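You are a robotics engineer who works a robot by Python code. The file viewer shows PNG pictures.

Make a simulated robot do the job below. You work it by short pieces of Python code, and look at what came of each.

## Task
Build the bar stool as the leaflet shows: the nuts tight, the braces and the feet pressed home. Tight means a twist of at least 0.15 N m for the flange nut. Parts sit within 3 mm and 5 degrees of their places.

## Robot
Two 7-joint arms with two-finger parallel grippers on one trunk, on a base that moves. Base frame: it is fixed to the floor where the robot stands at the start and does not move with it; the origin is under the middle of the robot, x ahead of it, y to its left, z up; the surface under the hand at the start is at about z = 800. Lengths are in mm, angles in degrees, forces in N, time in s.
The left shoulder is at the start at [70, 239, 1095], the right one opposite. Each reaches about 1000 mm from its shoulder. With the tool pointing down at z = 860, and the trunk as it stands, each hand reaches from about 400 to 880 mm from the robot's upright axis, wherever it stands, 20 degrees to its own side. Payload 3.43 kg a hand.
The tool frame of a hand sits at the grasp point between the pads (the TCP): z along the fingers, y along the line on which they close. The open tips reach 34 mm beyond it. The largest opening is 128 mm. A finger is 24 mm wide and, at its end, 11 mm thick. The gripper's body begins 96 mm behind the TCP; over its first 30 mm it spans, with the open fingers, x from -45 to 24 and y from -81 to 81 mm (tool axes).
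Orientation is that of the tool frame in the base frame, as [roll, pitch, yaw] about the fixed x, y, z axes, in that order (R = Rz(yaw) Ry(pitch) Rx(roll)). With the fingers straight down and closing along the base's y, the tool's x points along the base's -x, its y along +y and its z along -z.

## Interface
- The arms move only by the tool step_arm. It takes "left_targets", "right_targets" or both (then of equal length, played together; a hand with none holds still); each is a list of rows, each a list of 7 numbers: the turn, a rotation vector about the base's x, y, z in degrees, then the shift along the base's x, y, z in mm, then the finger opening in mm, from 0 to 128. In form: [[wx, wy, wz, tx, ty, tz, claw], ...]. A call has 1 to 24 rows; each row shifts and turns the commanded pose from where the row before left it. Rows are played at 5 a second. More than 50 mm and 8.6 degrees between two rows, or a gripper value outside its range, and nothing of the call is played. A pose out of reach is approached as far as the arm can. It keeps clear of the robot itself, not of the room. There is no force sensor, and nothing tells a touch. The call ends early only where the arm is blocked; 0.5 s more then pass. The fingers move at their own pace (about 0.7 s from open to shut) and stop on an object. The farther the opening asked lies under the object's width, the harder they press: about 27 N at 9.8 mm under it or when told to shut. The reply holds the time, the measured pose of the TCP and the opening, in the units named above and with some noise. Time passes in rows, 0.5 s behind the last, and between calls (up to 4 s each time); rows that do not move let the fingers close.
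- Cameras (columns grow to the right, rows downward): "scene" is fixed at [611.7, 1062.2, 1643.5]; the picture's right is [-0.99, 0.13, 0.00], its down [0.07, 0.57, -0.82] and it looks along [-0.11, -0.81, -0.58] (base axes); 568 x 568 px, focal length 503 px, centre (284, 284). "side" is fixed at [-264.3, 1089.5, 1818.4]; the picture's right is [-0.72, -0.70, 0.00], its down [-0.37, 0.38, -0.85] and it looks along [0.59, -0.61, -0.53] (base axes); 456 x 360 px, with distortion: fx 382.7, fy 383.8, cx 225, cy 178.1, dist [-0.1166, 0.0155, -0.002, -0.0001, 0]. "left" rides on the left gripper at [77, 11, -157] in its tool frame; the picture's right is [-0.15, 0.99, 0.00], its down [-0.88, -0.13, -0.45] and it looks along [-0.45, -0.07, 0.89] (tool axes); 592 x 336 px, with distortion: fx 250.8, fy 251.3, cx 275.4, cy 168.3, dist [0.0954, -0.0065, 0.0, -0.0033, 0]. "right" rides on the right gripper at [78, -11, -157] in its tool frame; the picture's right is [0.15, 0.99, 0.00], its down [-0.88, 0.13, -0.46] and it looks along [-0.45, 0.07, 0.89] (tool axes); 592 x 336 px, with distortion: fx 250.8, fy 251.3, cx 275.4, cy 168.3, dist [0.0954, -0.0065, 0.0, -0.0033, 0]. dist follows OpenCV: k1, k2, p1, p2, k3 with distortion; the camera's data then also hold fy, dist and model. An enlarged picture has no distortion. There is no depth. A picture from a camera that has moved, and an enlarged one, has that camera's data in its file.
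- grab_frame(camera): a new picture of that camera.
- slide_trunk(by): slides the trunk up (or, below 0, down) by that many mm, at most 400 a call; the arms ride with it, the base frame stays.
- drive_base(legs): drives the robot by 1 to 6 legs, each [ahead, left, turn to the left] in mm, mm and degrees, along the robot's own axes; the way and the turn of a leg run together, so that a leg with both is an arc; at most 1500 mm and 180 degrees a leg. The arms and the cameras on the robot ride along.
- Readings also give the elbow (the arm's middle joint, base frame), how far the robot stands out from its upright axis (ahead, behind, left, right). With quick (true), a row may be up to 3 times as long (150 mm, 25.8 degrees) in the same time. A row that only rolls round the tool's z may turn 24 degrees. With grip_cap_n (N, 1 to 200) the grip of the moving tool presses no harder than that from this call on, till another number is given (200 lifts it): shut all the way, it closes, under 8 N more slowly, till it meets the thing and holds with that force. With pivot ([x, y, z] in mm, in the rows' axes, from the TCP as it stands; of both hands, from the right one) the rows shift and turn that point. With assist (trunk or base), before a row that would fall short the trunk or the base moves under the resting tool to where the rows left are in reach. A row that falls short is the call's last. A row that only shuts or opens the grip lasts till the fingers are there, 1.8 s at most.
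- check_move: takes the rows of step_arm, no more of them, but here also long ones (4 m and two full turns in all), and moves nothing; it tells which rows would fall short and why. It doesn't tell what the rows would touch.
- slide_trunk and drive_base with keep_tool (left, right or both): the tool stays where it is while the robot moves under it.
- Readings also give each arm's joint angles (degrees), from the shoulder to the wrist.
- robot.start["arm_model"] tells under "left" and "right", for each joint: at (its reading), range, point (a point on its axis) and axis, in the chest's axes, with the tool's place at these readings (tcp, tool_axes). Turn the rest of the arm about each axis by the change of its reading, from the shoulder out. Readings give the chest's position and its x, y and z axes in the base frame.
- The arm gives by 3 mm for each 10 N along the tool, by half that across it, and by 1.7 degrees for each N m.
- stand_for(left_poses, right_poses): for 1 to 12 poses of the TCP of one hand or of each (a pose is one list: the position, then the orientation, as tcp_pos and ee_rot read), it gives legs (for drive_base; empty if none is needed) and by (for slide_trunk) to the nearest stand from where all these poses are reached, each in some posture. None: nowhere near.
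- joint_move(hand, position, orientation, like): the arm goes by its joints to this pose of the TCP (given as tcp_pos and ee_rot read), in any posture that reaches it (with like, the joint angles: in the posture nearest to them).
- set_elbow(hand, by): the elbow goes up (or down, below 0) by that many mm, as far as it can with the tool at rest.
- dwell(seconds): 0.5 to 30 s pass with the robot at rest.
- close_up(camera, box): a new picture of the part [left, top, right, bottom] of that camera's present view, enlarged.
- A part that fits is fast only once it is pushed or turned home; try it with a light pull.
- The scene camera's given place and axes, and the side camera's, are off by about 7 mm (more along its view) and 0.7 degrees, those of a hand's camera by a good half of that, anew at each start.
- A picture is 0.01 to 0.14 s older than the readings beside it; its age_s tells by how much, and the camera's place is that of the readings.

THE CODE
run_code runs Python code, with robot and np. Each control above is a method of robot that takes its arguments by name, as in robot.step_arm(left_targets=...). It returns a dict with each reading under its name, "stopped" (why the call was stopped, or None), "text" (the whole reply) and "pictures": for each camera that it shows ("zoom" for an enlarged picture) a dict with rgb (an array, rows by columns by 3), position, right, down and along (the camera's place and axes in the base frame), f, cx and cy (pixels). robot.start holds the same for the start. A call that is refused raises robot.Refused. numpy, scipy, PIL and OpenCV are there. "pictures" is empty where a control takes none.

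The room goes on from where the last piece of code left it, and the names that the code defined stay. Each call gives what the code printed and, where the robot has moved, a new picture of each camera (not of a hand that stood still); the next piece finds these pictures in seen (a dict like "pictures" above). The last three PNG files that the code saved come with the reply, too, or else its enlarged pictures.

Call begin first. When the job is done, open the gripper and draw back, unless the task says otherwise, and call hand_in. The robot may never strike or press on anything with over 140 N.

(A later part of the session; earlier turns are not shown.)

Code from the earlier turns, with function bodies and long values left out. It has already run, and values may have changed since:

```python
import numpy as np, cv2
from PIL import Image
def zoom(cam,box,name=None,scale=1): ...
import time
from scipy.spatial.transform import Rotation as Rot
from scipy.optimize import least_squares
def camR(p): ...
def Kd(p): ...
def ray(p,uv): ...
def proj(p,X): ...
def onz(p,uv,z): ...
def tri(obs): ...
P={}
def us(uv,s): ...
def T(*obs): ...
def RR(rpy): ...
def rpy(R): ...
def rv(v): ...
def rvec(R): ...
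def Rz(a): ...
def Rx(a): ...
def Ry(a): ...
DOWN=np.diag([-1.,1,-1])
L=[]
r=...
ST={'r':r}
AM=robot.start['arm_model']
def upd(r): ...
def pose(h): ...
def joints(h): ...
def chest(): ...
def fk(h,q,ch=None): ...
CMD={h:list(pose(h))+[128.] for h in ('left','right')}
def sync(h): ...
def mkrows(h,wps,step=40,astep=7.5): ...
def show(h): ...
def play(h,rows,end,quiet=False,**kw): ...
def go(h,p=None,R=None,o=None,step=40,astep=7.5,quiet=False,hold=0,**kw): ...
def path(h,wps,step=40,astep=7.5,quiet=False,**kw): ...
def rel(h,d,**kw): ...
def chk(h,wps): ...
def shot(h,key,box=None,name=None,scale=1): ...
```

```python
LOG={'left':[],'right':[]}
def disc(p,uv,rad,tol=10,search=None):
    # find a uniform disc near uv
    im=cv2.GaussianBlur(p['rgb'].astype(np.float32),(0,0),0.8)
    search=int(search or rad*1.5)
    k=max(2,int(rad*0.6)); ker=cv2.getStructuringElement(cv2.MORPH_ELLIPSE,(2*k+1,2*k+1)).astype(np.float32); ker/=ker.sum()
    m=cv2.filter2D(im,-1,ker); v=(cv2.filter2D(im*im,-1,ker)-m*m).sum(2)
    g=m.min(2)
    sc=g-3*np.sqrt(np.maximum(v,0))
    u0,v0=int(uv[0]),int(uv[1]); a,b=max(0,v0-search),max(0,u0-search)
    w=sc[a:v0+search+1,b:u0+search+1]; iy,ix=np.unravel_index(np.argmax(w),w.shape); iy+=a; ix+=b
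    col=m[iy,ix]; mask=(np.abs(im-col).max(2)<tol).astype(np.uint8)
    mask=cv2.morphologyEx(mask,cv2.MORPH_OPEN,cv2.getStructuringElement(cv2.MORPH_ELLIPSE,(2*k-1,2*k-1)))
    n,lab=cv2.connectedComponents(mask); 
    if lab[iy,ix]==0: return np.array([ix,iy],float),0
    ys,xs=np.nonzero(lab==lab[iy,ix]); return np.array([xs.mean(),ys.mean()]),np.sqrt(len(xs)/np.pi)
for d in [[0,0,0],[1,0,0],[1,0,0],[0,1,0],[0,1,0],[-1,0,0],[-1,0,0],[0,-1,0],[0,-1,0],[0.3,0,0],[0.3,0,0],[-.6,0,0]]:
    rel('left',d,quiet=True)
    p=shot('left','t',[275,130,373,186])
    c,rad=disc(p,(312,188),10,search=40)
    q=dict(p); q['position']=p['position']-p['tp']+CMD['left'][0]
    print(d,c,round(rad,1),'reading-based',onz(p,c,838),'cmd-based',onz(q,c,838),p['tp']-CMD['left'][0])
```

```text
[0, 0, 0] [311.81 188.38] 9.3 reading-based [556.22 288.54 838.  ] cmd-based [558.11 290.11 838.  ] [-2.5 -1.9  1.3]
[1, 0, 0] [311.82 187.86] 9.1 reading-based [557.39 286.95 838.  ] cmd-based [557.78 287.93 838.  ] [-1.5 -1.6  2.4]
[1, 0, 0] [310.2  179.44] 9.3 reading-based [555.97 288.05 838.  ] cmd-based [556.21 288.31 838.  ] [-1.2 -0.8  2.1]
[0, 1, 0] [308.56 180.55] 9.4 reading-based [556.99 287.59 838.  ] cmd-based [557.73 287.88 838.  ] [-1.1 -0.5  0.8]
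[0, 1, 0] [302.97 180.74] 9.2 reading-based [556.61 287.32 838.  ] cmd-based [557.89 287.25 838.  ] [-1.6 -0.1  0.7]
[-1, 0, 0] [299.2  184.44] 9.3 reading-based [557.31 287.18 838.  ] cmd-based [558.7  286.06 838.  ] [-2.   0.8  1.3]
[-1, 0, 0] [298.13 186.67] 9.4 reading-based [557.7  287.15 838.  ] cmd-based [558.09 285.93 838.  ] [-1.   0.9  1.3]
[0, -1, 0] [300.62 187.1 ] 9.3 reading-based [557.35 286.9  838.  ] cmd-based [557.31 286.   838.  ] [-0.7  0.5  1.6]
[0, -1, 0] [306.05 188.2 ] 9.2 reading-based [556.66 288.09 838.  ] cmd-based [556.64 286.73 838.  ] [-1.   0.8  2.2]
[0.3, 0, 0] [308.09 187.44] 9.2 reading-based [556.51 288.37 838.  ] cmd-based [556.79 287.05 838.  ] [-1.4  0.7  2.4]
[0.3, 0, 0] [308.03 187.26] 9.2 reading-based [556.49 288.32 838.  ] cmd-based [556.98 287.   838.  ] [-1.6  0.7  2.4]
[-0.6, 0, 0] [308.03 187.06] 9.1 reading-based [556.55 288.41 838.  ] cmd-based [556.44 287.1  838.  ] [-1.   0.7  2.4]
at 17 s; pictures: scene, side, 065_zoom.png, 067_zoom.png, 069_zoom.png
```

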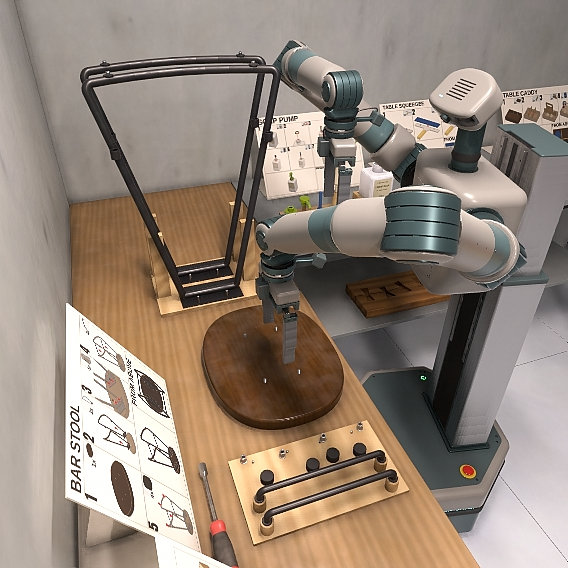

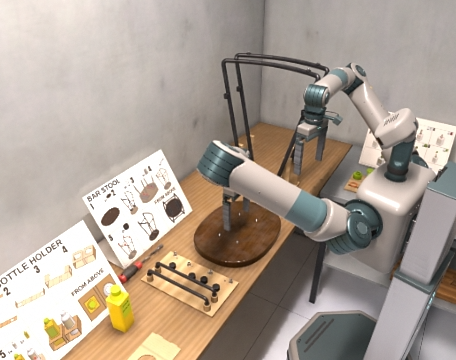

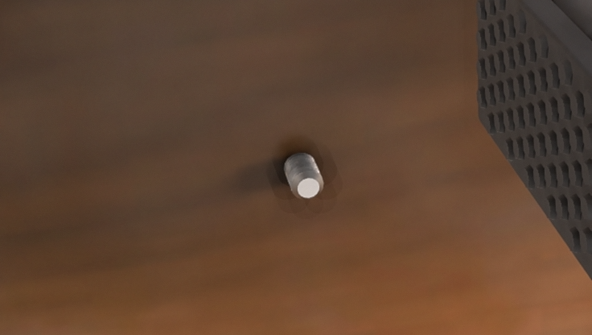

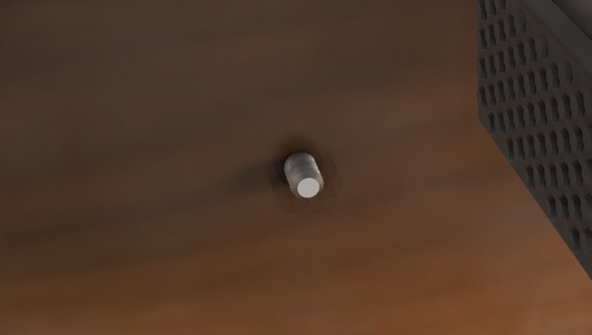

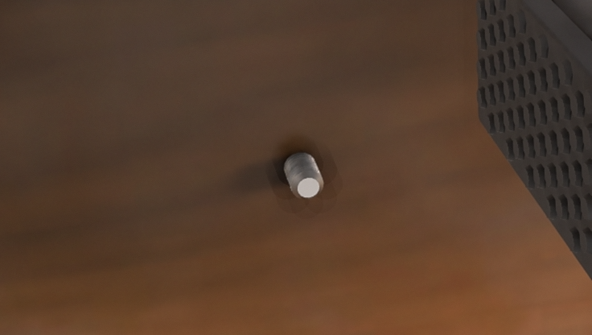

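```python
TH=12.3
U=Rz(TH)@np.array([1.,0,0]); V=Rz(TH)@np.array([0,1.,0]); Z=np.array([0,0,1.])
PT={'s_ln':np.array([478.5,271,838.]),'s_lf':np.array([557,287.7,838.]),'s_rn':np.array([511,118,838.]),'s_rf':np.array([589.5,135,838.]),
    'pAn':np.array([623.7,-69,836.]),'pAf':np.array([702,-52,836.]),'pBn':np.array([647,-176.3,836.]),'pBf':np.array([725,-159.3,836.])}
OBS=[]
VIEW={}
def visible(h,p,X,op=128):
    uv=proj(p,X)[0]
    if not(15<uv[0]<577 and 15<uv[1]<321): return False
    tp,tR=pose(h); o=tR.T@(p['position']-tp); x=tR.T@(X-tp)
    if (X-p['position'])@p['along']<20: return False
    for s in np.linspace(0,1,300):
        a=o+(x-o)*s
        if -96<a[2]<37 and abs(a[0])<16 and op/2-3<abs(a[1])<op/2+18: return False
        if -130<a[2]<-94 and -45<a[0]<26 and abs(a[1])<85: return False
    return True
def zoomat(h,X,w=98,key='t',base=None):
    p=base or robot.grab_frame(camera=h)['pictures'][h]
    uv=proj(p,X)[0]; H,W=p['rgb'].shape[:2]; hh=w*H/W
    x0=min(max(uv[0]-w/2,0),W-w); y0=min(max(uv[1]-hh/2,0),H-hh)
    return shot(h,key,[round(x0),round(y0),round(x0)+w,round(y0)+round(hh)])
def crop(p,c,s=40,k=2,marks=()):
    M=np.array([[k,0,-k*(c[0]-s)],[0,k,-k*(c[1]-s)]],float)
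    im=cv2.warpAffine(p['rgb'],M,(int(2*s*k),int(2*s*k)),flags=cv2.INTER_CUBIC)
    for (m,rad,col) in marks:
        q=M@np.array([m[0],m[1],1]); cv2.circle(im,(int(q[0]*16),int(q[1]*16)),max(16,int(rad*k*16)),col,1,cv2.LINE_AA,4)
    return im
def sheet(ims,name,n=6):
    h,w=ims[0].shape[:2]; rows=(len(ims)+n-1)//n; S_=np.zeros((rows*h,min(n,len(ims))*w,3),np.uint8)
    for i,im in enumerate(ims): S_[i//n*h:i//n*h+h,i%n*w:i%n*w+w]=im
    Image.fromarray(S_).save(name)
def survey(h,names,vid):
    b=shot(h,vid); VIEW[vid]=dict(h=h,tp=b['tp'],tR=b['tR'],cmd=[CMD[h][0].copy(),CMD[h][1].copy()],q=joints(h)); out=[]
    for n in names:
        if visible(h,b,PT[n],CMD[h][2]):
            p=zoomat(h,PT[n],98,vid+n,b); out.append((vid,n))
    return out
CAND=[]
names=['s_ln','s_lf','s_rn','s_rf','pAn','pAf']
views=[([540,240,910],Rz(12)@DOWN),([560,240,910],Rz(45)@DOWN),([560,250,910],Rz(85)@DOWN),([540,240,910],Rz(120)@DOWN),([560,220,910],Rz(-10)@DOWN),
       ([590,220,920],Rz(12)@Ry(-20)@DOWN),([560,200,920],Rz(12)@Rx(-25)@DOWN),([600,170,900],Rz(0)@Rx(-20)@DOWN)]
for i,(p_,R_) in enumerate(views):
    go('left',p_,R_,hold=1)
    CAND+=survey('left',names,'L%d'%(i+1))
def detect(cands,name):
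    ims=[];res=[]
    for i,(vid,n) in enumerate(cands):
        p=P[vid+n]; uv=proj(p,PT[n])[0]; dist=np.linalg.norm(PT[n]-p['position']); rad=(1.75 if n[0]=='s' else 1.5)*p['f']/dist
        c,r_=disc(p,uv,rad,search=35); res.append(c)
        im=crop(p,c,40,2,[(c,rad,(255,0,0)),(uv,0.5,(0,255,0))]); cv2.putText(im,'%d %s %s %.2f'%(i,vid,n,r_/rad),(2,12),0,0.42,(255,255,0),1); ims.append(im)
    sheet(ims,name,8); return res
DET=detect(CAND,'a.png')
```

```text
left pos [537.3 239.7 911.2] err [-2.7 -0.3  1.2] roterr [ 0.12 -0.08  0.  ] open 128.2 q [ -50.1  142.7   43.   116.   -68.2   60.8 -108.1] elb [ 358.3  483.2 1302.8] chestz 1094.3
left pos [558.4 238.6 911.2] err [-1.6 -1.4  1.2] roterr [-0.    0.28  0.2 ] open 128.2 q [-50.5 144.5  42.1 112.1 -65.8  60.3 -78.2] elb [ 364.9  469.1 1307. ] chestz 1093.7
left pos [557.7 249.9 912.5] err [-2.3 -0.1  2.5] roterr [0.03 0.3  0.2 ] open 128.2 q [-51.2 142.5  43.2 111.9 -66.8  62.1 -39.1] elb [ 359.9  484.1 1297.5] chestz 1093.8
left pos [538.4 240.  911.6] err [-1.6  0.   1.6] roterr [-0.05  0.09  0.3 ] open 128.2 q [-49.5 143.   42.2 115.8 -67.3  60.2  -0.5] elb [ 354.   477.5 1306.1] chestz 1093.9
left pos [557.9 219.8 912.1] err [-2.1 -0.2  2.1] roterr [-0.1   0.02  0.  ] open 128.2 q [ -61.3  140.    58.9  112.2  -73.7   71.6 -126.3] elb [ 383.   493.8 1247.9] chestz 1096.5
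left pos [586.3 218.7 923.3] err [-3.7 -1.3  3.3] roterr [-0.33 -0.27  0.16] open 128.2 q [-56.9 141.   54.7 121.6 -96.2  65.8 -87.4] elb [ 376.4  487.5 1273.7] chestz 1094.8
left pos [557.9 198.4 922. ] err [-2.1 -1.6  2. ] roterr [-0.06 -0.22  0.1 ] open 128.2 q [ -56.6  130.8   51.3  116.1  -64.2   47.2 -116.9] elb [ 334.   543.  1245.1] chestz 1094.4
left pos [597.5 170.4 902.5] err [-2.5  0.4  2.5] roterr [ 0.2 -0.1  0.2] open 128.2 q [ -62.7  140.3   54.8  104.8  -59.8   53.3 -130.9] elb [ 385.3  492.3 1240.3] chestz 1094.4
at 31 s; pictures: scene, left, side, a.png
```

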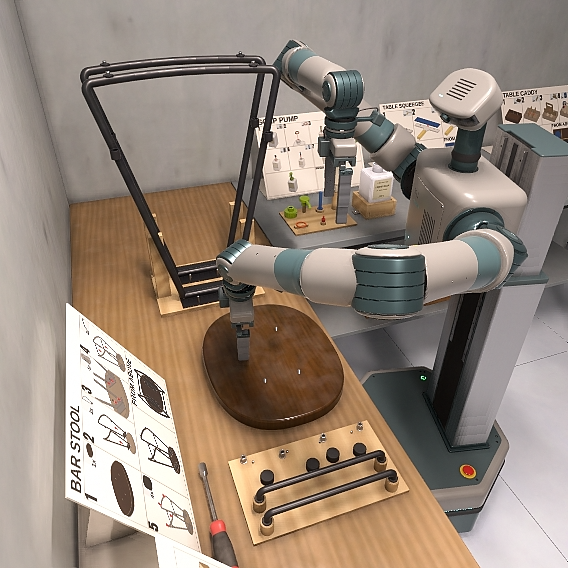

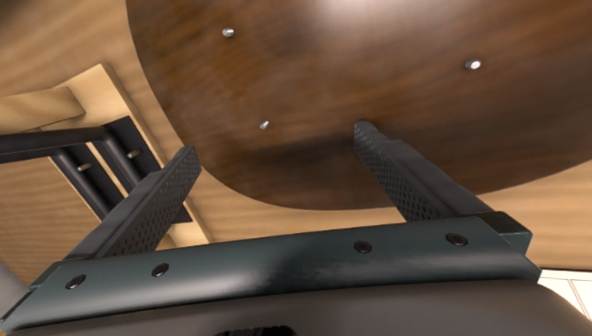

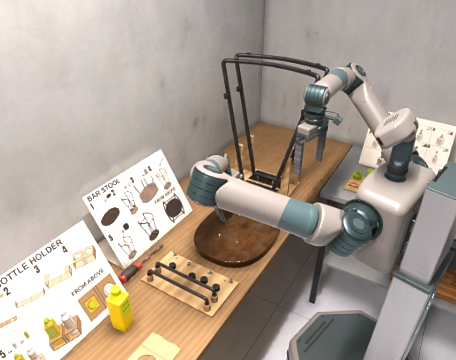

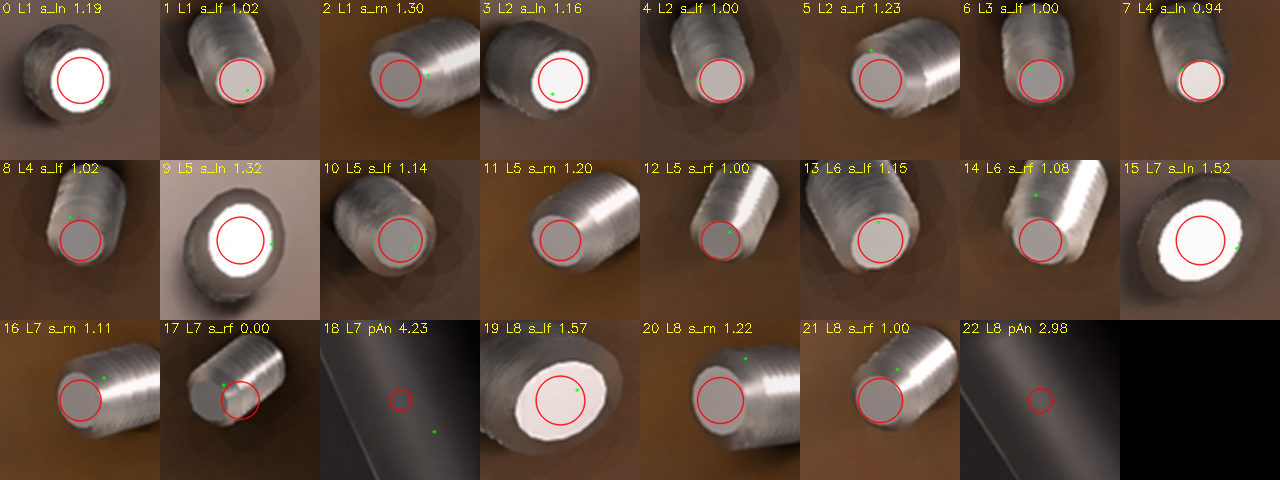

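```python
for i,(vid,n) in enumerate(CAND):
    if i not in (17,18,22): OBS.append((vid,n,P[vid+n],DET[i]))
NOM={}
def orth(R): u,s,vt=np.linalg.svd(R); return u@vt
def setnom(h):
    ps=[p for k,p in P.items() if p.get('cam')==h and 'tp' in p]
    NOM[h]=(np.mean([p['tR'].T@(p['position']-p['tp']) for p in ps],0),orth(np.mean([p['tR'].T@camR(p).T for p in ps],0)))
setnom('left'); print(NOM['left'])
HE={'left':np.zeros(6),'right':np.zeros(6),'scene':np.zeros(6),'side':np.zeros(6)}
def corr(p,he=None,dv=None):
    # corrected copy of a picture's camera
    q=dict(p); c=p['cam']; he=HE[c] if he is None else he
    Rc=orth(camR(p).T); pos=np.array(p['position'],float)
    if c in('left','right'):
        tR=Rc@NOM[c][1].T; tp=pos-tR@NOM[c][0]
        if dv is not None: tp=tp+dv[:3]; tR=rv(dv[3:])@tR
        pos=tp+tR@(NOM[c][0]+he[:3]); Rc=tR@rv(he[3:])@NOM[c][1]; q['tp']=tp; q['tR']=tR
    else:
        pos=pos+he[:3]; Rc=rv(he[3:])@Rc
    q['position']=pos; q['right'],q['down'],q['along']=Rc.T; return q
DV={}
def fproj(p,X):
    c=camR(p)@(X-p['position'])
    if 'dist' in p: return proj(p,X)[0]
    return np.array([p['f']*c[0]/c[2]+p['cx'],p['f']*c[1]/c[2]+p['cy']])
def bundle(obs,cams,extra=None,verbose=True,sp=0.55,sr=0.1):
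    vids=sorted({o[0] for o in obs if o[2]['cam'] in('left','right')}); pts=sorted({o[1] for o in obs})
    def unpack(x):
        he=dict(HE); i=0
        for c in cams: he[c]=x[i:i+6]; i+=6
        X={}
        for n in pts: X[n]=x[i:i+3]; i+=3
        dv={}
        for v in vids: dv[v]=x[i:i+6]; i+=6
        return he,X,dv
    def f(x):
        he,X,dv=unpack(x); r=[]
        for o in obs:
            v,n,p,uv=o[:4]; s=o[4] if len(o)>4 else 0.7
            r+=list((fproj(corr(p,he[p['cam']],dv.get(v)),X[n])-uv)/s)
        for v in vids: r+=list(dv[v][:3]/sp)+list(dv[v][3:]/sr)
        for c in cams: r+=list(he[c][:3]/(3 if c in('left','right') else 7))+list(he[c][3:]/(0.4 if c in('left','right') else 0.7))
        if extra: r+=list(extra(he,X,dv))
        return np.array(r)
    x0=np.concatenate([HE[c] for c in cams]+[PT[n] for n in pts]+[DV.get(v,np.zeros(6)) for v in vids])
    s=least_squares(f,x0,x_scale='jac',max_nfev=20); he,X,dv=unpack(s.x)
    sd=np.sqrt(np.diag(np.linalg.pinv(s.jac.T@s.jac))); hs,Xs,_=unpack(sd)
    HE.update(he); PT.update(X); DV.update(dv)
    if verbose:
        for c in cams: print(c,he[c],'+-',hs[c])
        for n in pts: print(n,X[n],'+-',Xs[n])
        e=s.fun[:2*len(obs)].reshape(-1,2); print('rms',e.std(),'worst',[(obs[i][0],obs[i][1],np.round(e[i],1).tolist()) for i in np.argsort(-np.abs(e).max(1))[:4]],'cost',2*s.cost,'dof',len(s.fun)-len(s.x))
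    return s
s=bundle(OBS,['left'])
for v in DV: print(v,DV[v],VIEW[v]['tp']+DV[v][:3]-VIEW[v]['cmd'][0])
d=lambda a,b:(np.linalg.norm(PT[a]-PT[b]),np.degrees(np.arctan2(*(PT[a]-PT[b])[1::-1])))
print(d('s_lf','s_ln'),d('s_rf','s_rn'),d('s_ln','s_rn'),d('s_lf','s_rf'))
```

```text
(array([  77.08,   11.02, -156.84]), array([[-0.15, -0.88, -0.45],
       [ 0.99, -0.13, -0.07],
       [-0.  , -0.46,  0.89]]))
left [ 1.96  0.26 -2.52 -0.03 -0.1  -0.31] +- [0.87 0.92 1.18 0.21 0.15 0.24]
s_lf [555.   288.36 839.56] +- [0.47 0.69 1.91]
s_ln [475.98 269.99 839.25] +- [0.76 0.6  1.96]
s_rf [589.45 135.57 842.02] +- [0.72 1.01 1.95]
s_rn [511.5  116.51 839.68] +- [0.61 1.19 2.03]
rms 0.38866098021777207 worst [('L2', 's_lf', [-1.0, 0.6]), ('L5', 's_rf', [0.9, 0.8]), ('L4', 's_lf', [0.6, 0.0]), ('L4', 's_ln', [-0.6, -0.1])] cost 27.098926630679372 dof 28
L1 [ 0.54  0.51 -0.38  0.01 -0.02  0.13] [-2.16  0.21  0.82]
L2 [ 0.36 -0.79  0.32  0.01  0.01 -0.2 ] [-1.24 -2.19  1.52]
L3 [-0.18  0.12  0.05  0.01  0.01  0.  ] [-2.48  0.02  2.55]
L4 [-0.11  0.15 -0.45 -0.   -0.01 -0.01] [-1.71  0.15  1.15]
L5 [ 0.11  0.23  0.95 -0.03 -0.    0.14] [-1.99  0.03  3.05]
L6 [-0.53  0.07 -0.19  0.01  0.02 -0.  ] [-4.23 -1.23  3.11]
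L7 [ 0.09 -0.11  0.12 -0.01 -0.   -0.01] [-2.01 -1.71  2.12]
L8 [-0.28 -0.19 -0.42  0.01 -0.01 -0.03] [-2.78  0.21  2.08]
(np.float64(81.13279527881178), np.float64(13.083908139211202)) (np.float64(80.27512366667571), np.float64(13.741691617786632)) (np.float64(157.53967885344505), np.float64(103.03259785967886)) (np.float64(156.6407334025062), np.float64(102.70425731095774))
at 31 s; pictures: none, as the robot has not moved
```

```python
go('left',[520,300,960],Rz(13)@DOWN,hold=1)
def tooldraw(p,pts,k=1.5,col=(255,0,0),im=None,closed=False):
    q=corr(p); im=cv2.resize(p['rgb'],None,fx=k,fy=k,interpolation=cv2.INTER_CUBIC) if im is None else im
    uv=proj(q,np.array(pts)@q['tR'].T+q['tp']); uv=(uv+.5)*k-.5
    cv2.polylines(im,[(uv*16).astype(np.int32)],closed,col,1,cv2.LINE_AA,4); return im
ims=[]
for op,boxes in [(128,[[140,120,238,176],[315,100,413,156]]),(10,[[225,110,323,166]]),(60,[[190,110,288,166],[270,105,368,161]])]:
    go('left',o=op,hold=4)
    for j,b in enumerate(boxes):
        p=shot('left','F%d_%d'%(op,j),b); p['op']=ST['r']['left_opening']; im=None
        for sg in(-1,1):
            y=sg*p['op']/2
            im=tooldraw(p,[[12,y,0],[12,y,34],[-12,y,34],[-12,y,0]],1,(255,0,0),im)
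        ims.append(im)
sheet(ims,'a.png',2)
```

```text
left pos [518.4 300.9 960.8] err [-1.6  0.9  0.8] roterr [0.  0.  0.2] open 128.2 q [ -42.9  133.    42.8  117.4  -66.2   69.4 -113.7] elb [ 299.1  537.6 1304.2] chestz 1094.5
left pos [518.5 300.7 960.8] err [-1.5  0.7  0.8] roterr [0.  0.  0.2] open 128.2 q [ -42.9  133.    42.8  117.4  -66.2   69.4 -113.7] elb [ 297.4  532.7 1304.3] chestz 1094.5
left pos [518.3 300.9 961.1] err [-1.7  0.9  1.1] roterr [ 0.22 -0.05  0.  ] open 9.6 q [ -42.8  133.2   42.8  117.5  -66.2   69.5 -113.6] elb [ 295.5  535.  1308. ] chestz 1094.5
left pos [518.3 301.  960.9] err [-1.7  1.   0.9] roterr [0.1  0.02 0.  ] open 60.3 q [ -42.8  133.1   42.8  117.4  -66.2   69.5 -113.7] elb [ 298.2  537.8 1308.9] chestz 1094.5
at 37 s; pictures: scene, left, side, a.png
```

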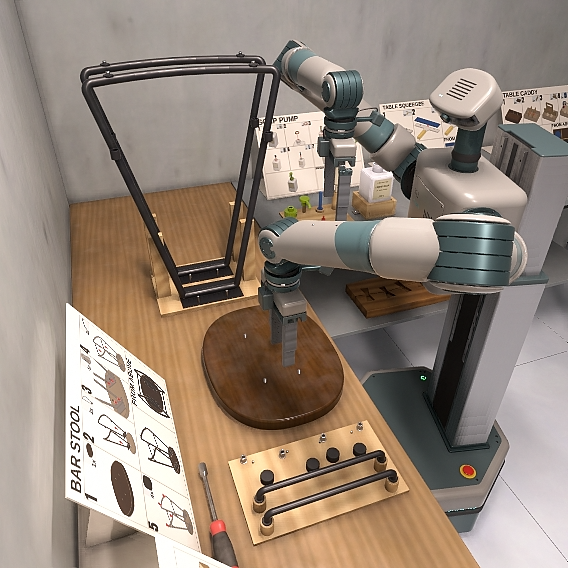

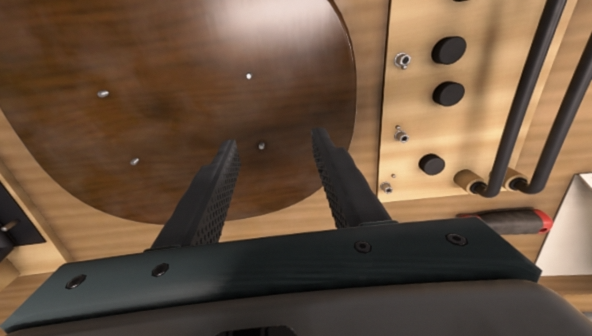

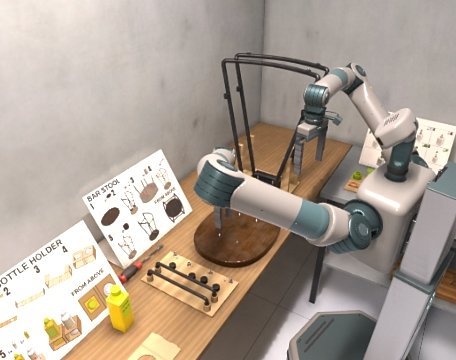

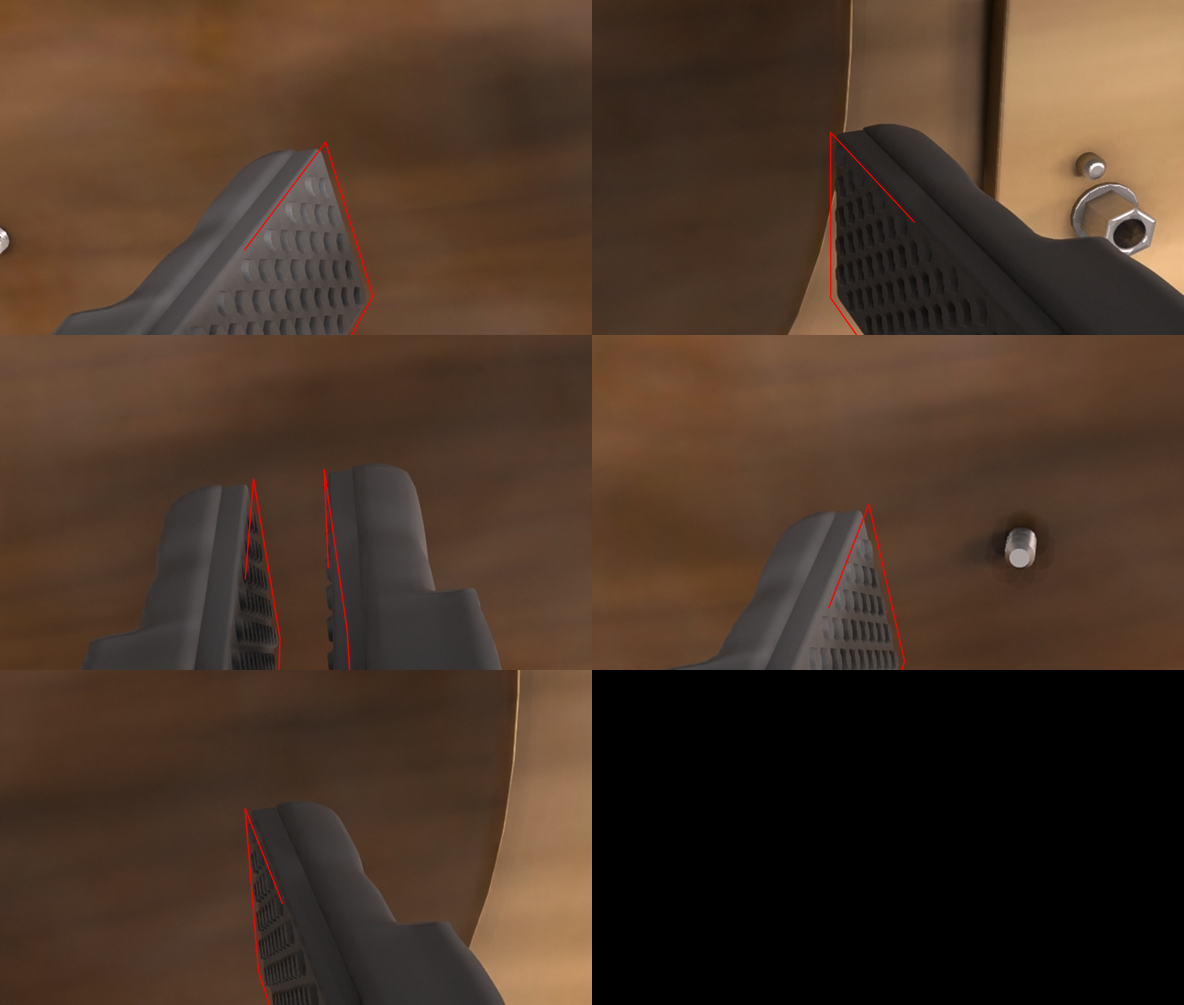

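```python
FO=[('F128_0',(321,148),1,-1),('F128_0',(369,294),-1,-1),('F128_1',(244,133),1,1),('F128_1',(246,293),-1,1),('F10_0',(249,149),1,-1),('F10_0',(326,134),1,1),('F60_0',(272,175),1,-1),('F60_1',(247,139),1,1)]
def extra(he,X,dv):
    r=[]
    for k,uv,sx,sy in FO:
        p=P[k]; q=corr(p,he[p['cam']]); r+=list((fproj(q,q['tp']+q['tR']@np.array([sx*11.7,sy*(p['op']/2+0.2),33.8]))-uv)/2.5)
    a,b,c,d_=[X[n] for n in('s_ln','s_lf','s_rn','s_rf')]
    r+=list((b-a-d_+c)/0.05)+[(a[2]-b[2])/0.1,(a[2]-c[2])/0.2,(b-a)@(a-c)/157/0.05]
    return r
s=bundle(OBS,['left'],extra)
print(d('s_lf','s_ln'),d('s_rf','s_rn'),d('s_ln','s_rn'),d('s_lf','s_rf'))
sc=shot('scene','sc'); sd=shot('side','sd')
for z in (700,750,800): print(z,[onz(sc,uv,z) for uv in [(283,251),(405,228),(233,182)]],[onz(sd,uv,z) for uv in [(322,196),(352,143)]])
print('base',[onz(sc,uv,250) for uv in [(365,377),(412,365),(480,510),(505,445),(440,515)]])
shot('scene','t',[230,100,568,440],'a.png',1.6)
shot('side','t',[250,100,456,360],'b.png',2)
```

```text
left [ 1.06  1.16 -1.42  0.13  0.02 -0.03] +- [0.44 0.57 0.47 0.14 0.12 0.13]
s_lf [555.21 287.72 840.05] +- [0.35 0.42 1.01]
s_ln [476.78 269.89 839.98] +- [0.34 0.39 1.01]
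s_rf [589.91 134.99 840.06] +- [0.49 0.51 1.01]
s_rn [511.49 117.17 839.98] +- [0.34 0.59 1.01]
rms 0.4429499065106878 worst [('L5', 's_rf', [1.5, 0.4]), ('L5', 's_rn', [-0.8, -0.0]), ('L4', 's_lf', [0.7, -0.5]), ('L2', 's_rf', [-0.3, -0.7])] cost 47.85094291527118 dof 50
(np.float64(80.43399629384827), np.float64(12.811010100261393)) (np.float64(80.42220918196259), np.float64(12.801617446024176)) (np.float64(156.6062227623112), np.float64(102.80469169171559)) (np.float64(156.61940856630838), np.float64(102.80037587754485))
700 [array([ 415.8 , -462.41,  700.  ]), array([ -71.83, -569.02,  700.  ]), array([  564.61, -1085.82,   700.  ])] [array([ 499.75, -418.47,  700.  ]), array([  683.71, -1084.78,   700.  ])]
750 [array([ 426.18, -381.62,  750.  ]), array([ -35.6 , -482.58,  750.  ]), array([ 567.1 , -971.98,  750.  ])] [array([ 465.59, -351.05,  750.  ]), array([ 641.33, -987.57,  750.  ])]
800 [array([ 436.57, -300.82,  800.  ]), array([   0.62, -396.13,  800.  ]), array([ 569.6 , -858.15,  800.  ])] [array([ 431.44, -283.63,  800.  ]), array([ 598.95, -890.37,  800.  ])]
base [array([ 130.38, -242.89,  250.  ]), array([ -68.38, -281.74,  250.  ]), array([-64.82, 322.58, 250.  ]), array([-247.81,  117.37,  250.  ]), array([ 57.36, 322.11, 250.  ])]
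at 37 s; pictures: a.png, b.png
```

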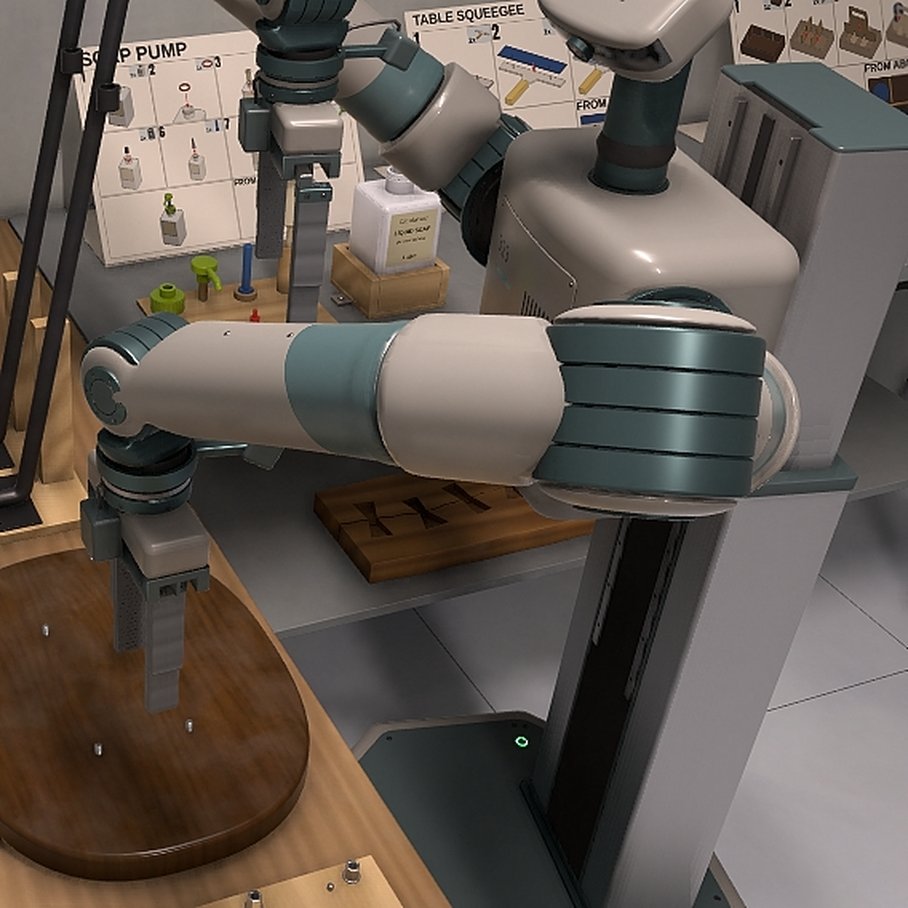

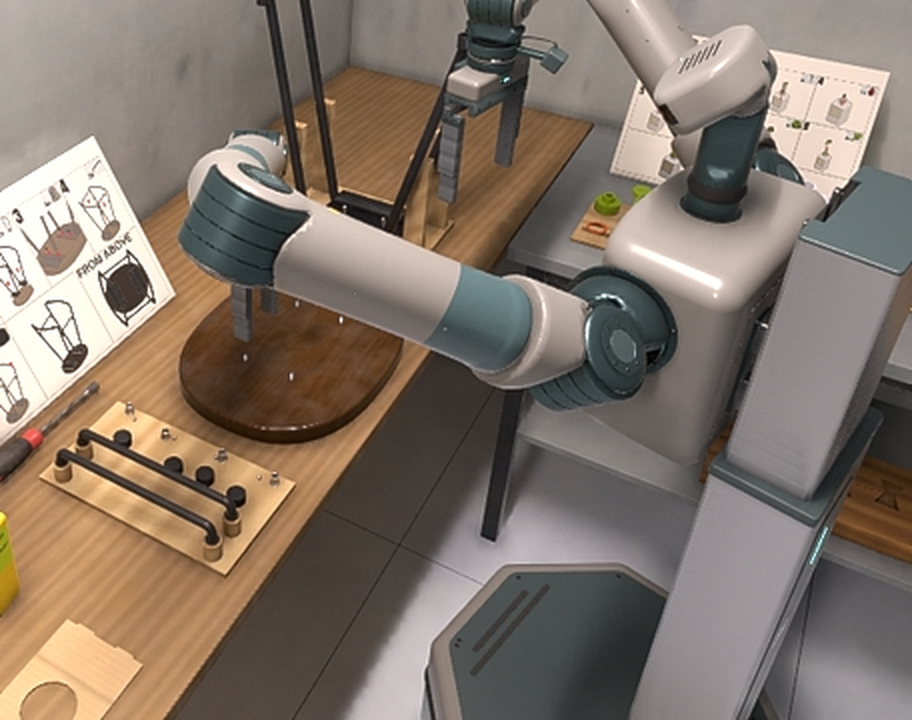

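```python
TH=12.8; RT=Rz(TH); U,V=RT[:,0],RT[:,1]
def W(u,v,z): return RT@np.array([u,v,z],float)
def TB(X): return np.array(X,float)@RT
for n in PT: print(n,TB(PT[n]))
def base(): return np.array(ST['r']['robot x, y, heading'],float)
def drive(u,v,head=0,**kw):
    b=base(); tgt=W(u,v,0)[:2]; dth=head+TH-b[2]
    d_=Rz(-b[2])[:2,:2]@(tgt-b[:2]); legs=[]
    if np.linalg.norm(d_)>3: legs.append([float(d_[0]),float(d_[1]),0.])
    if abs(dth)>0.4: legs.append([0.,0.,float(dth)])
    r=upd(robot.drive_base(legs=legs,**kw)); print('stopped',r['stopped'],'base',TB([*base()[:2],0]),base()[2]-TH)
    for h in('left','right'): sync(h)
    return r
def trunk(by,**kw):
    r=upd(robot.slide_trunk(by=float(by),**kw)); print('stopped',r['stopped'],r['chest position'],r['trunk travel left (down, up)'])
    for h in('left','right'): sync(h)
go('left',[400,430,1080],Rz(0)@DOWN,128)
drive(-90,-50)
for h in('left','right'): show(h); print(TB(pose(h)[0]),TB(ST['r'][h+'_elbow']))
```

```text
s_ln [524.73 157.55 839.98]
s_lf [605.16 157.56 840.05]
s_rn [524.74   0.94 839.98]
s_rf [605.16   0.95 840.06]
pAn [ 592.91 -205.47  836.  ]
pAf [ 673.03 -206.23  836.  ]
pBn [ 591.86 -315.26  836.  ]
pBf [ 671.69 -315.96  836.  ]
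left pos [ 398.4  430.4 1080.7] err [-1.6  0.4  0.7] roterr [-0.1 -0.4  0.3] open 127.6 q [ -16.2  109.2   42.3  121.9  -61.    99.8 -135.6] elb [ 136.6  639.7 1243.7] chestz 1095.3
stopped None base [-91.69 -52.39   0.  ] -0.20000000000000107
left pos [ 217.7  437.2 1082.2] err [0. 0. 0.] roterr [0. 0. 0.] open 127.6 q [ -16.2  109.3   42.3  121.9  -61.   100.  -135.6] elb [ -80.3  581.  1243.8] chestz 1095.4
[ 309.15  378.1  1082.2 ] [  50.42  584.35 1243.8 ]
right pos [ 270.2   29.2 1143.2] err [0. 0. 0.] roterr [0. 0. 0.] open 128.0 q [127.1  14.5 -81.4 113.6 -50.1  90.7 -77.8] elb [ 386.1 -289.2 1352.4] chestz 1095.4
[ 269.95  -31.39 1143.2 ] [ 312.43 -367.55 1352.4 ]
at 41 s; pictures: scene, right, left, side
```

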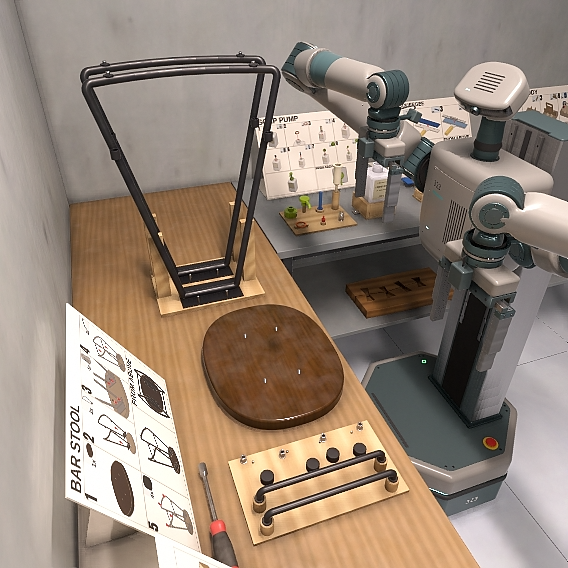

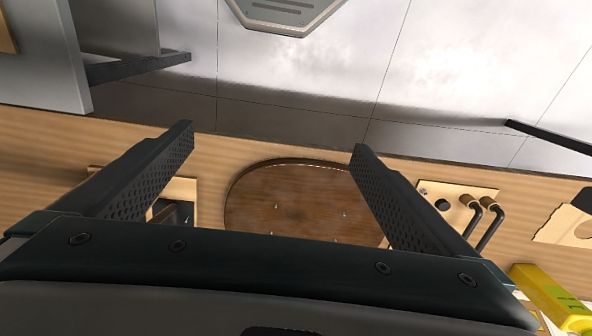

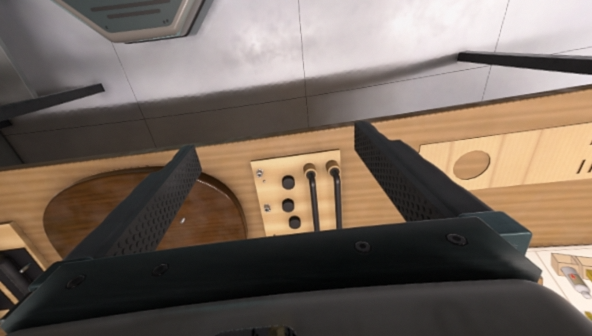

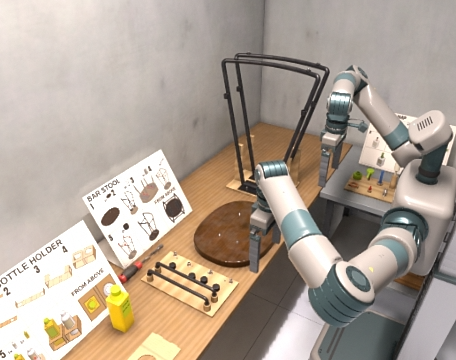

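```python
def frame_line():
    # frame coords: (u, w outward, z), origin: middle of the hole line, underside of plate
    leg=np.linspace([72,22,14],[212,68,570],20); t=np.linspace(-1,1,21)
    top=np.c_[212*t,110-42*t**2,np.full(21,570.)]
    return np.vstack([leg,leg*[-1,1,1],top,np.linspace([-72,22,14],[72,22,14],6),[[165,35,430],[-165,35,430]]])
def place(pts,u,v,z,sg): return (np.array(pts)*[1,sg,1]+[u,v,z])@RT.T
OBST={'A':place(frame_line(),633,-206,811,-1),'B':place(frame_line(),632,-315.6,811,-1)}
def segd(pts,a,b):
    t=np.clip((pts-a)@(b-a)/max(1e-9,(b-a)@(b-a)),0,1); return np.linalg.norm(pts-a-t[:,None]*(b-a),axis=1).min()
def caps(h,tp,tR,pts,op):
    T_=lambda *x: tp+tR@np.array(x,float); cy=11 if h=='left' else -11
    c=[('upper',pts[1],pts[3],65),('fore',pts[3],(pts[3]+pts[5])/2,58),('fore2',(pts[3]+pts[5])/2,pts[5],48),('wrist',pts[5],T_(0,0,-150),48),
       ('body',T_(-8,-52,-125),T_(-8,52,-125),42),('cam',T_(40,cy,-175),T_(85,cy,-168),24),
       ('f1',T_(0,op/2+8,-96),T_(0,op/2+6,24),13),('f2',T_(0,-op/2-8,-96),T_(0,-op/2-6,24),13)]
    return c
def clear(h,skip=(),q=None,ch=None,op=None):
    tp,tR,pts,_=fk(h,joints(h) if q is None else q,ch)
    if q is None: tp,tR=pose(h)
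    out=[]
    for nm,a,b,r_ in caps(h,tp,tR,pts,CMD[h][2] if op is None else op):
        for k,o in OBST.items():
            if (k,nm) in skip or k in skip or nm in skip: continue
            out.append((round(float(segd(o,a,b)-r_-11)),nm,k))
    return sorted(out)[:2]
def sgo(h,p=None,R=None,o=None,lim=25,skip=(),step=35,astep=7,chunk=2,**kw):
    rows,end=mkrows(h,[(p,R,o)],step,astep); last=clear(h,skip)[0][0]; mn=(999,)
    for i in range(0,len(rows),chunk):
        rr=rows[i:i+chunk]; p_,R_,_=CMD[h]
        for r_ in rr: p_=p_+r_[3:6]; R_=rv(r_[:3])@R_
        play(h,rr,(p_,R_,end[2]),True,**kw)
        c=clear(h,skip)[0]; mn=min(mn,c)
        if c[0]+min(0,c[0]-last)<lim and c[0]<last and i+chunk<len(rows):
            show(h); raise RuntimeError('close %s'%(c,))
        last=c[0]
    show(h); print('   table',TB(pose(h)[0]),'min clear',mn,'now',clear(h,skip))
def TD(yaw=0,rx=0,ry=0): return RT@Rx(rx)@Ry(ry)@Rz(yaw)@DOWN
print(clear('left'),clear('right'))
sgo('left',W(560,250,1020),TD(0))
sgo('left',W(690,-40,930),TD(0,-35))
print(clear('left'))
shot('left','t',None,'a.png',2)
```

```text
[(535, 'body', 'A'), (549, 'f2', 'A')] [(37, 'upper', 'B'), (44, 'fore', 'B')]
left pos [ 490.2  367.2 1018.9] err [-0.5  -0.65 -1.1 ] roterr [ 0.04 -0.2  -0.1 ] open 127.6 q [ -49.5  143.7   47.4   87.7  -57.3   77.7 -144.1] elb [ 170.6  473.5 1310.5] chestz 1096.1
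   table [ 559.37  249.47 1018.9 ] min clear (397, 'f2', 'A') now [(397, 'f2', 'A'), (403, 'body', 'A')]
left pos [559.1 271.9 985.5] err [-122.61  158.04   55.5 ] roterr [21.11  4.57  0.45] open 127.6 q [ -66.1  146.4   67.2   80.4  -59.3   75.5 -139.3] elb [ 229.9  461.1 1236.9] chestz 1095.6
   table [605.45 141.28 985.5 ] min clear (292, 'f2', 'A') now [(292, 'f2', 'A'), (335, 'body', 'A')]
[(292, 'f2', 'A'), (335, 'body', 'A')]
at 50 s; pictures: scene, left, side, a.png
```

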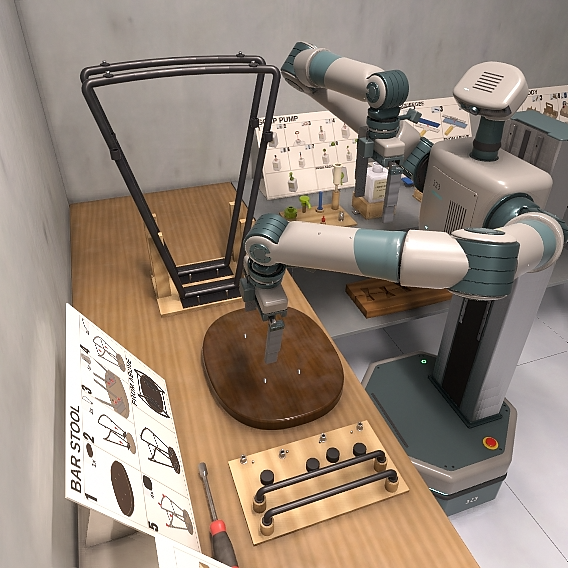

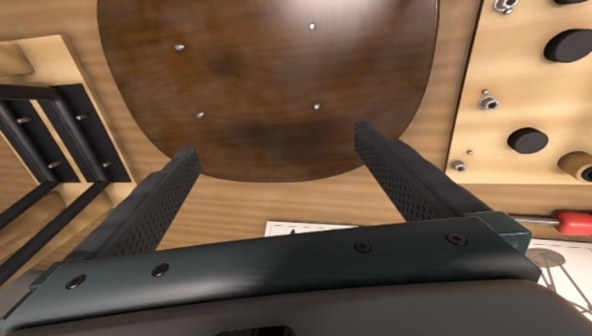

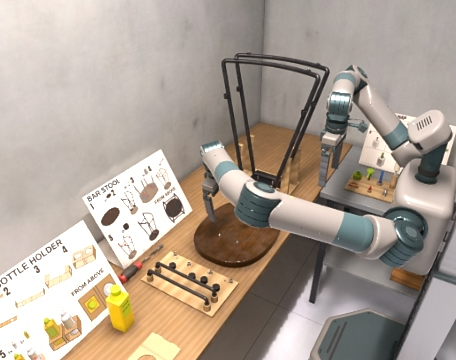

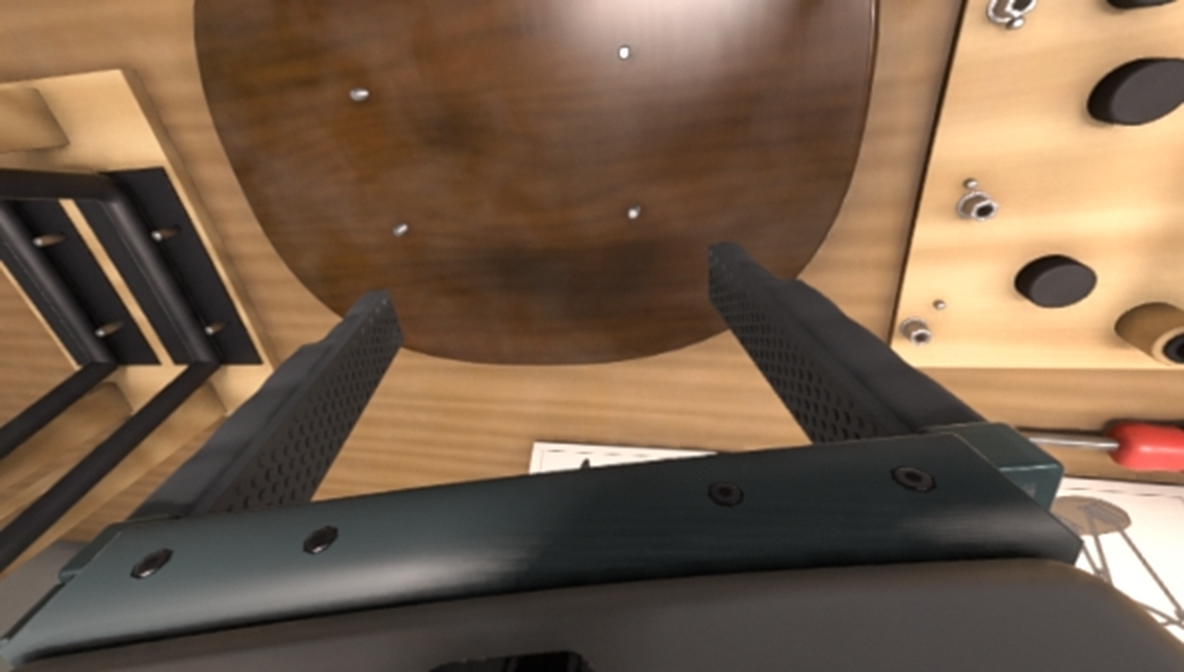

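```python
print(ST['r']['text']); print([k for k in ST['r'] if k not in robot.start])
sync('left')
def ikall(h,p,R,ch=None,n=72):
    # analytic-ish: sample swivel, refine numerically
    lo,hi=np.array(AM[h]['range']).T; sols=[]; rng=np.random.default_rng(0)
    for k in range(n):
        q=ik(h,p,R,rng.uniform(lo*0.8,hi*0.8),ch)
        if q is not None: sols.append(q)
    return sols
def ik(h,p,R,q0,ch=None,it=60,elb=None):
    lo,hi=np.array(AM[h]['range']).T; q=np.array(q0,float)
    for i in range(it):
        tp,tR,pts,ax=fk(h,q,ch)
        e=np.r_[p-tp,300*np.radians(rvec(R@tR.T))]
        if np.linalg.norm(e)<0.3: return q
        J=np.vstack([np.cross(ax,tp-pts).T,300*ax.T])
        Wt=np.ones(7)
        for _ in range(2):
            dq=np.degrees(Wt*((J*Wt).T@np.linalg.solve((J*Wt)@(J*Wt).T+100*np.eye(6),e)))
            Wt=np.where(((q<=lo+1)&(dq<0))|((q>=hi-1)&(dq>0)),0,Wt)
        dq*=min(1,20/max(1e-9,np.abs(dq).max())); q=np.clip(q+dq,lo+1,hi-1)
    return None
def margin(h,q):
    lo,hi=np.array(AM[h]['range']).T; return np.minimum(q-lo,hi-q)
def listik(h,p,R,ch=None,n=40,top=12):
    S_=sorted(ikall(h,p,R,ch,n),key=lambda q:-margin(h,q)[:6].min())
    for q in S_[:top]: print(np.round(q),'m',round(margin(h,q).min()),'elb',np.round(TB(fk(h,q,ch)[2][3])),clear(h,q=q,ch=ch)[:1])
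    return S_
t=time.time(); S_=listik('left',*pose('left')); print(time.time()-t)
S_=listik('left',W(660,-40,930),TD(0,-35))
```

```text
clock: 49.6
left_tcp_pos: [559.1, 271.9, 985.5]
left_ee_rot: [-166.6, 0.3, -166.8]
left_opening: 127.6
left_joint angles: [-66.1, 146.4, 67.2, 80.4, -59.3, 75.5, -139.3]
left_elbow: [229.9, 461.1, 1236.9]
left hand out of reach, approached as far as the arm can: row 1 (row 1: joint 1, 2 at its end (1 is at the shoulder); short by 30.0 mm and 3.0 degrees)
right_tcp_pos: [270.7, 28.3, 1140.6]
right_ee_rot: [-179.9, -0.1, -167.6]
right_opening: 128.0
right_joint angles: [127.2, 14.4, -81.4, 113.8, -50.0, 90.6, -77.6]
right_elbow: [384.9, -290.0, 1354.8]
left joints allow a turn about the tool's z of: [30.0, -310.0]
trunk travel left (down, up): [-576.0, 364.0]
robot x, y, heading: [-77.8, -71.4, 12.5]
stands out: [748.0, 299.0, 539.0, 380.0]
chest position: [-73.9, -67.2, 1095.6]
chest axes: [[0.9766, 0.2152, -0.0041], [-0.2153, 0.9766, -0.0009], [0.0039, 0.0018, 1.0]]
['left hand out of reach, approached as far as the arm can', "left joints allow a turn about the tool's z of"]
[ 110.   34. -106.   79.  -64.   79. -138.] m 34 elb [ 335.  402. 1213.] [(292, 'f2', 'A')]
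[104.  35. -96.  79. 110. -85.  45.] m 30 elb [ 341.  407. 1182.] [(292, 'f2', 'A')]
[104.  35. -96.  79. 110. -85.  45.] m 30 elb [ 341.  407. 1182.] [(292, 'f2', 'A')]
[ 117.   32. -120.   79.  126.  -72.   38.] m 27 elb [ 328.  388. 1254.] [(292, 'f2', 'A')]
[ 123.   28. -132.   79.  135.  -66.   32.] m 15 elb [ 321.  367. 1289.] [(292, 'f2', 'A')]
[  88.   33.  -67.   79.   93. -102.   48.] m 13 elb [ 358.  395. 1095.] [(292, 'f2', 'A')]
[  86.   33.  -64.   79.  -89.  103. -132.] m 12 elb [ 360.  392. 1086.] [(292, 'f2', 'A')]
[ 127.   24. -142.   79.  146.  -62.   26.] m 5 elb [ 316.  342. 1318.] [(292, 'f2', 'A')]
[ 128.   23. -144.   79.  -33.   61. -155.] m 3 elb [ 316.  338. 1321.] [(292, 'f2', 'A')]
[128. -20. 144.  79.  56.  74. 146.] m 3 elb [ 318.   54. 1327.] [(266, 'upper', 'A')]
[ 128.  -20.  145.   79. -125.  -73.  -34.] m 2 elb [ 318.   55. 1328.] [(268, 'upper', 'A')]
[ 128.  -21.  143.   79. -123.  -74.  -35.] m 2 elb [ 319.   50. 1324.] [(262, 'upper', 'A')]
2.367482900619507
[  95.   20.  -96.   64.  -56.   65. -143.] m 29 elb [ 394.  304. 1130.] [(122, 'f2', 'A')]
[ 85.  19. -73.  64. 104. -77.  43.] m 38 elb [ 396.  298. 1065.] [(122, 'f2', 'A')]
[  79.   17.  -62.   64.  -85.   83. -136.] m 32 elb [ 395.  287. 1034.] [(122, 'f2', 'A')]
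[ 105.   18. -117.   64.  -36.   57. -152.] m 20 elb [ 389.  288. 1187.] [(122, 'f2', 'A')]
[ 77.  16. -55.  64.  90. -87.  44.] m 28 elb [ 395.  276. 1017.] [(122, 'f2', 'A')]
[ 102.   19. -110.   64.  137.  -59.   32.] m 27 elb [ 391.  296. 1168.] [(122, 'f2', 'A')]
[ 74.  13. -47.  64.  83. -92.  43.] m 23 elb [393. 261. 997.] [(122, 'f2', 'A')]
[ 73.  12. -44.  64.  80. -94.  43.] m 21 elb [393. 255. 991.] [(122, 'f2', 'A')]
[  71.   11.  -40.   64. -103.   96. -137.] m 19 elb [392. 245. 982.] [(122, 'f2', 'A')]
[ 71.  11. -39.  64.  76. -97.  43.] m 18 elb [392. 244. 980.] [(122, 'f2', 'A')]
[  67.    4.  -24.   64. -118.  106. -141.] m 9 elb [387. 202. 955.] [(122, 'f2', 'A')]
[  66.    3.  -22.   64.   60. -107.   38.] m 8 elb [386. 196. 952.] [(122, 'f2', 'A')]
at 50 s; pictures: none, as the robot has not moved
```

```python
def play(h,rows,end,quiet=False,**kw):
    for i in range(0,len(rows),24):
        r=upd(robot.step_arm(**{h+'_targets':rows[i:i+24]},**kw))
        odd=[l for l in r['text'].split('\n') if l.split(':')[0] not in robot.start and 'joints allow' not in l]
        if odd: print('NOTE',odd)
        if r['stopped'] or any('reach' in l or 'short' in l for l in odd):
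            print('STOPPED',r['stopped']); CMD[h][2]=rows[min(i+23,len(rows)-1)][6]; sync(h); show(h); raise RuntimeError('stopped')
    CMD[h]=[np.array(end[0]),np.array(end[1]),end[2]]
    if not quiet: show(h)
    return r
def jmove(h,p,R,like=None):
    kw={} if like is None else {'like':[float(x) for x in like]}
    r=upd(robot.joint_move(hand=h,position=[float(x) for x in p],orientation=[float(x) for x in rpy(R)],**kw))
    odd=[l for l in r['text'].split('\n') if l.split(':')[0] not in robot.start]
    print(r['stopped'],odd)
    if np.linalg.norm(pose(h)[0]-p)<4: CMD[h][0]=np.array(p,float); CMD[h][1]=R
    else: sync(h)
    show(h)
go('left',W(330,420,1120),TD(20))
S_=listik('left',*pose('left'))
```

```text
left pos [ 227.9  482.9 1119.2] err [-0.85  0.23 -0.8 ] roterr [-0.01 -0.36 -0.2 ] open 127.6 q [ -21.4  107.6   51.4  111.7  -62.9  108.7 -122.8] elb [ -72.7  586.7 1232.9] chestz 1094.8
[ -2. 120.  19. 111. 124. -93.  48.] m 22 elb [  20.  556. 1315.] [(573, 'body', 'A')]
[ -2. 120.  19. 111. 124. -93.  48.] m 22 elb [  20.  556. 1315.] [(573, 'body', 'A')]
[ -3. 118.  22. 111. 123. -95.  49.] m 20 elb [  24.  561. 1305.] [(573, 'body', 'A')]
[  3. 138.  -2. 111. 136. -76.  34.] m 9 elb [  -1.  478. 1412.] [(573, 'body', 'A')]
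[  3. 140.  -3. 111. 138. -74.  32.] m 7 elb [  -1.  468. 1422.] [(573, 'body', 'A')]
[ 112.  -16.   72.  111. -119. -104.  -82.] m 7 elb [ 367.   98. 1261.] [(279, 'upper', 'A')]
[108. -15.  67. 111.  63. 108.  96.] m 7 elb [ 378.  108. 1238.] [(284, 'upper', 'A')]
[ 107.  -14.   66.  111. -117. -109.  -85.] m 6 elb [ 380.  109. 1234.] [(285, 'upper', 'A')]
[ 132.  -18.   96.  111. -130.  -84.  -69.] m 5 elb [ 293.   85. 1371.] [(305, 'upper', 'A')]
[124. -18.  87. 111.  55.  91. 106.] m 5 elb [ 324.   83. 1332.] [(290, 'upper', 'A')]
[ -31.  106.   63.  111.  116. -112.   59.] m 3 elb [  72.  591. 1215.] [(573, 'body', 'A')]
[ 168.   69. -142.  111.  -61.  104. -126.] m 2 elb [  46.  581. 1259.] [(573, 'body', 'A')]
at 52 s; pictures: scene, left, side
```

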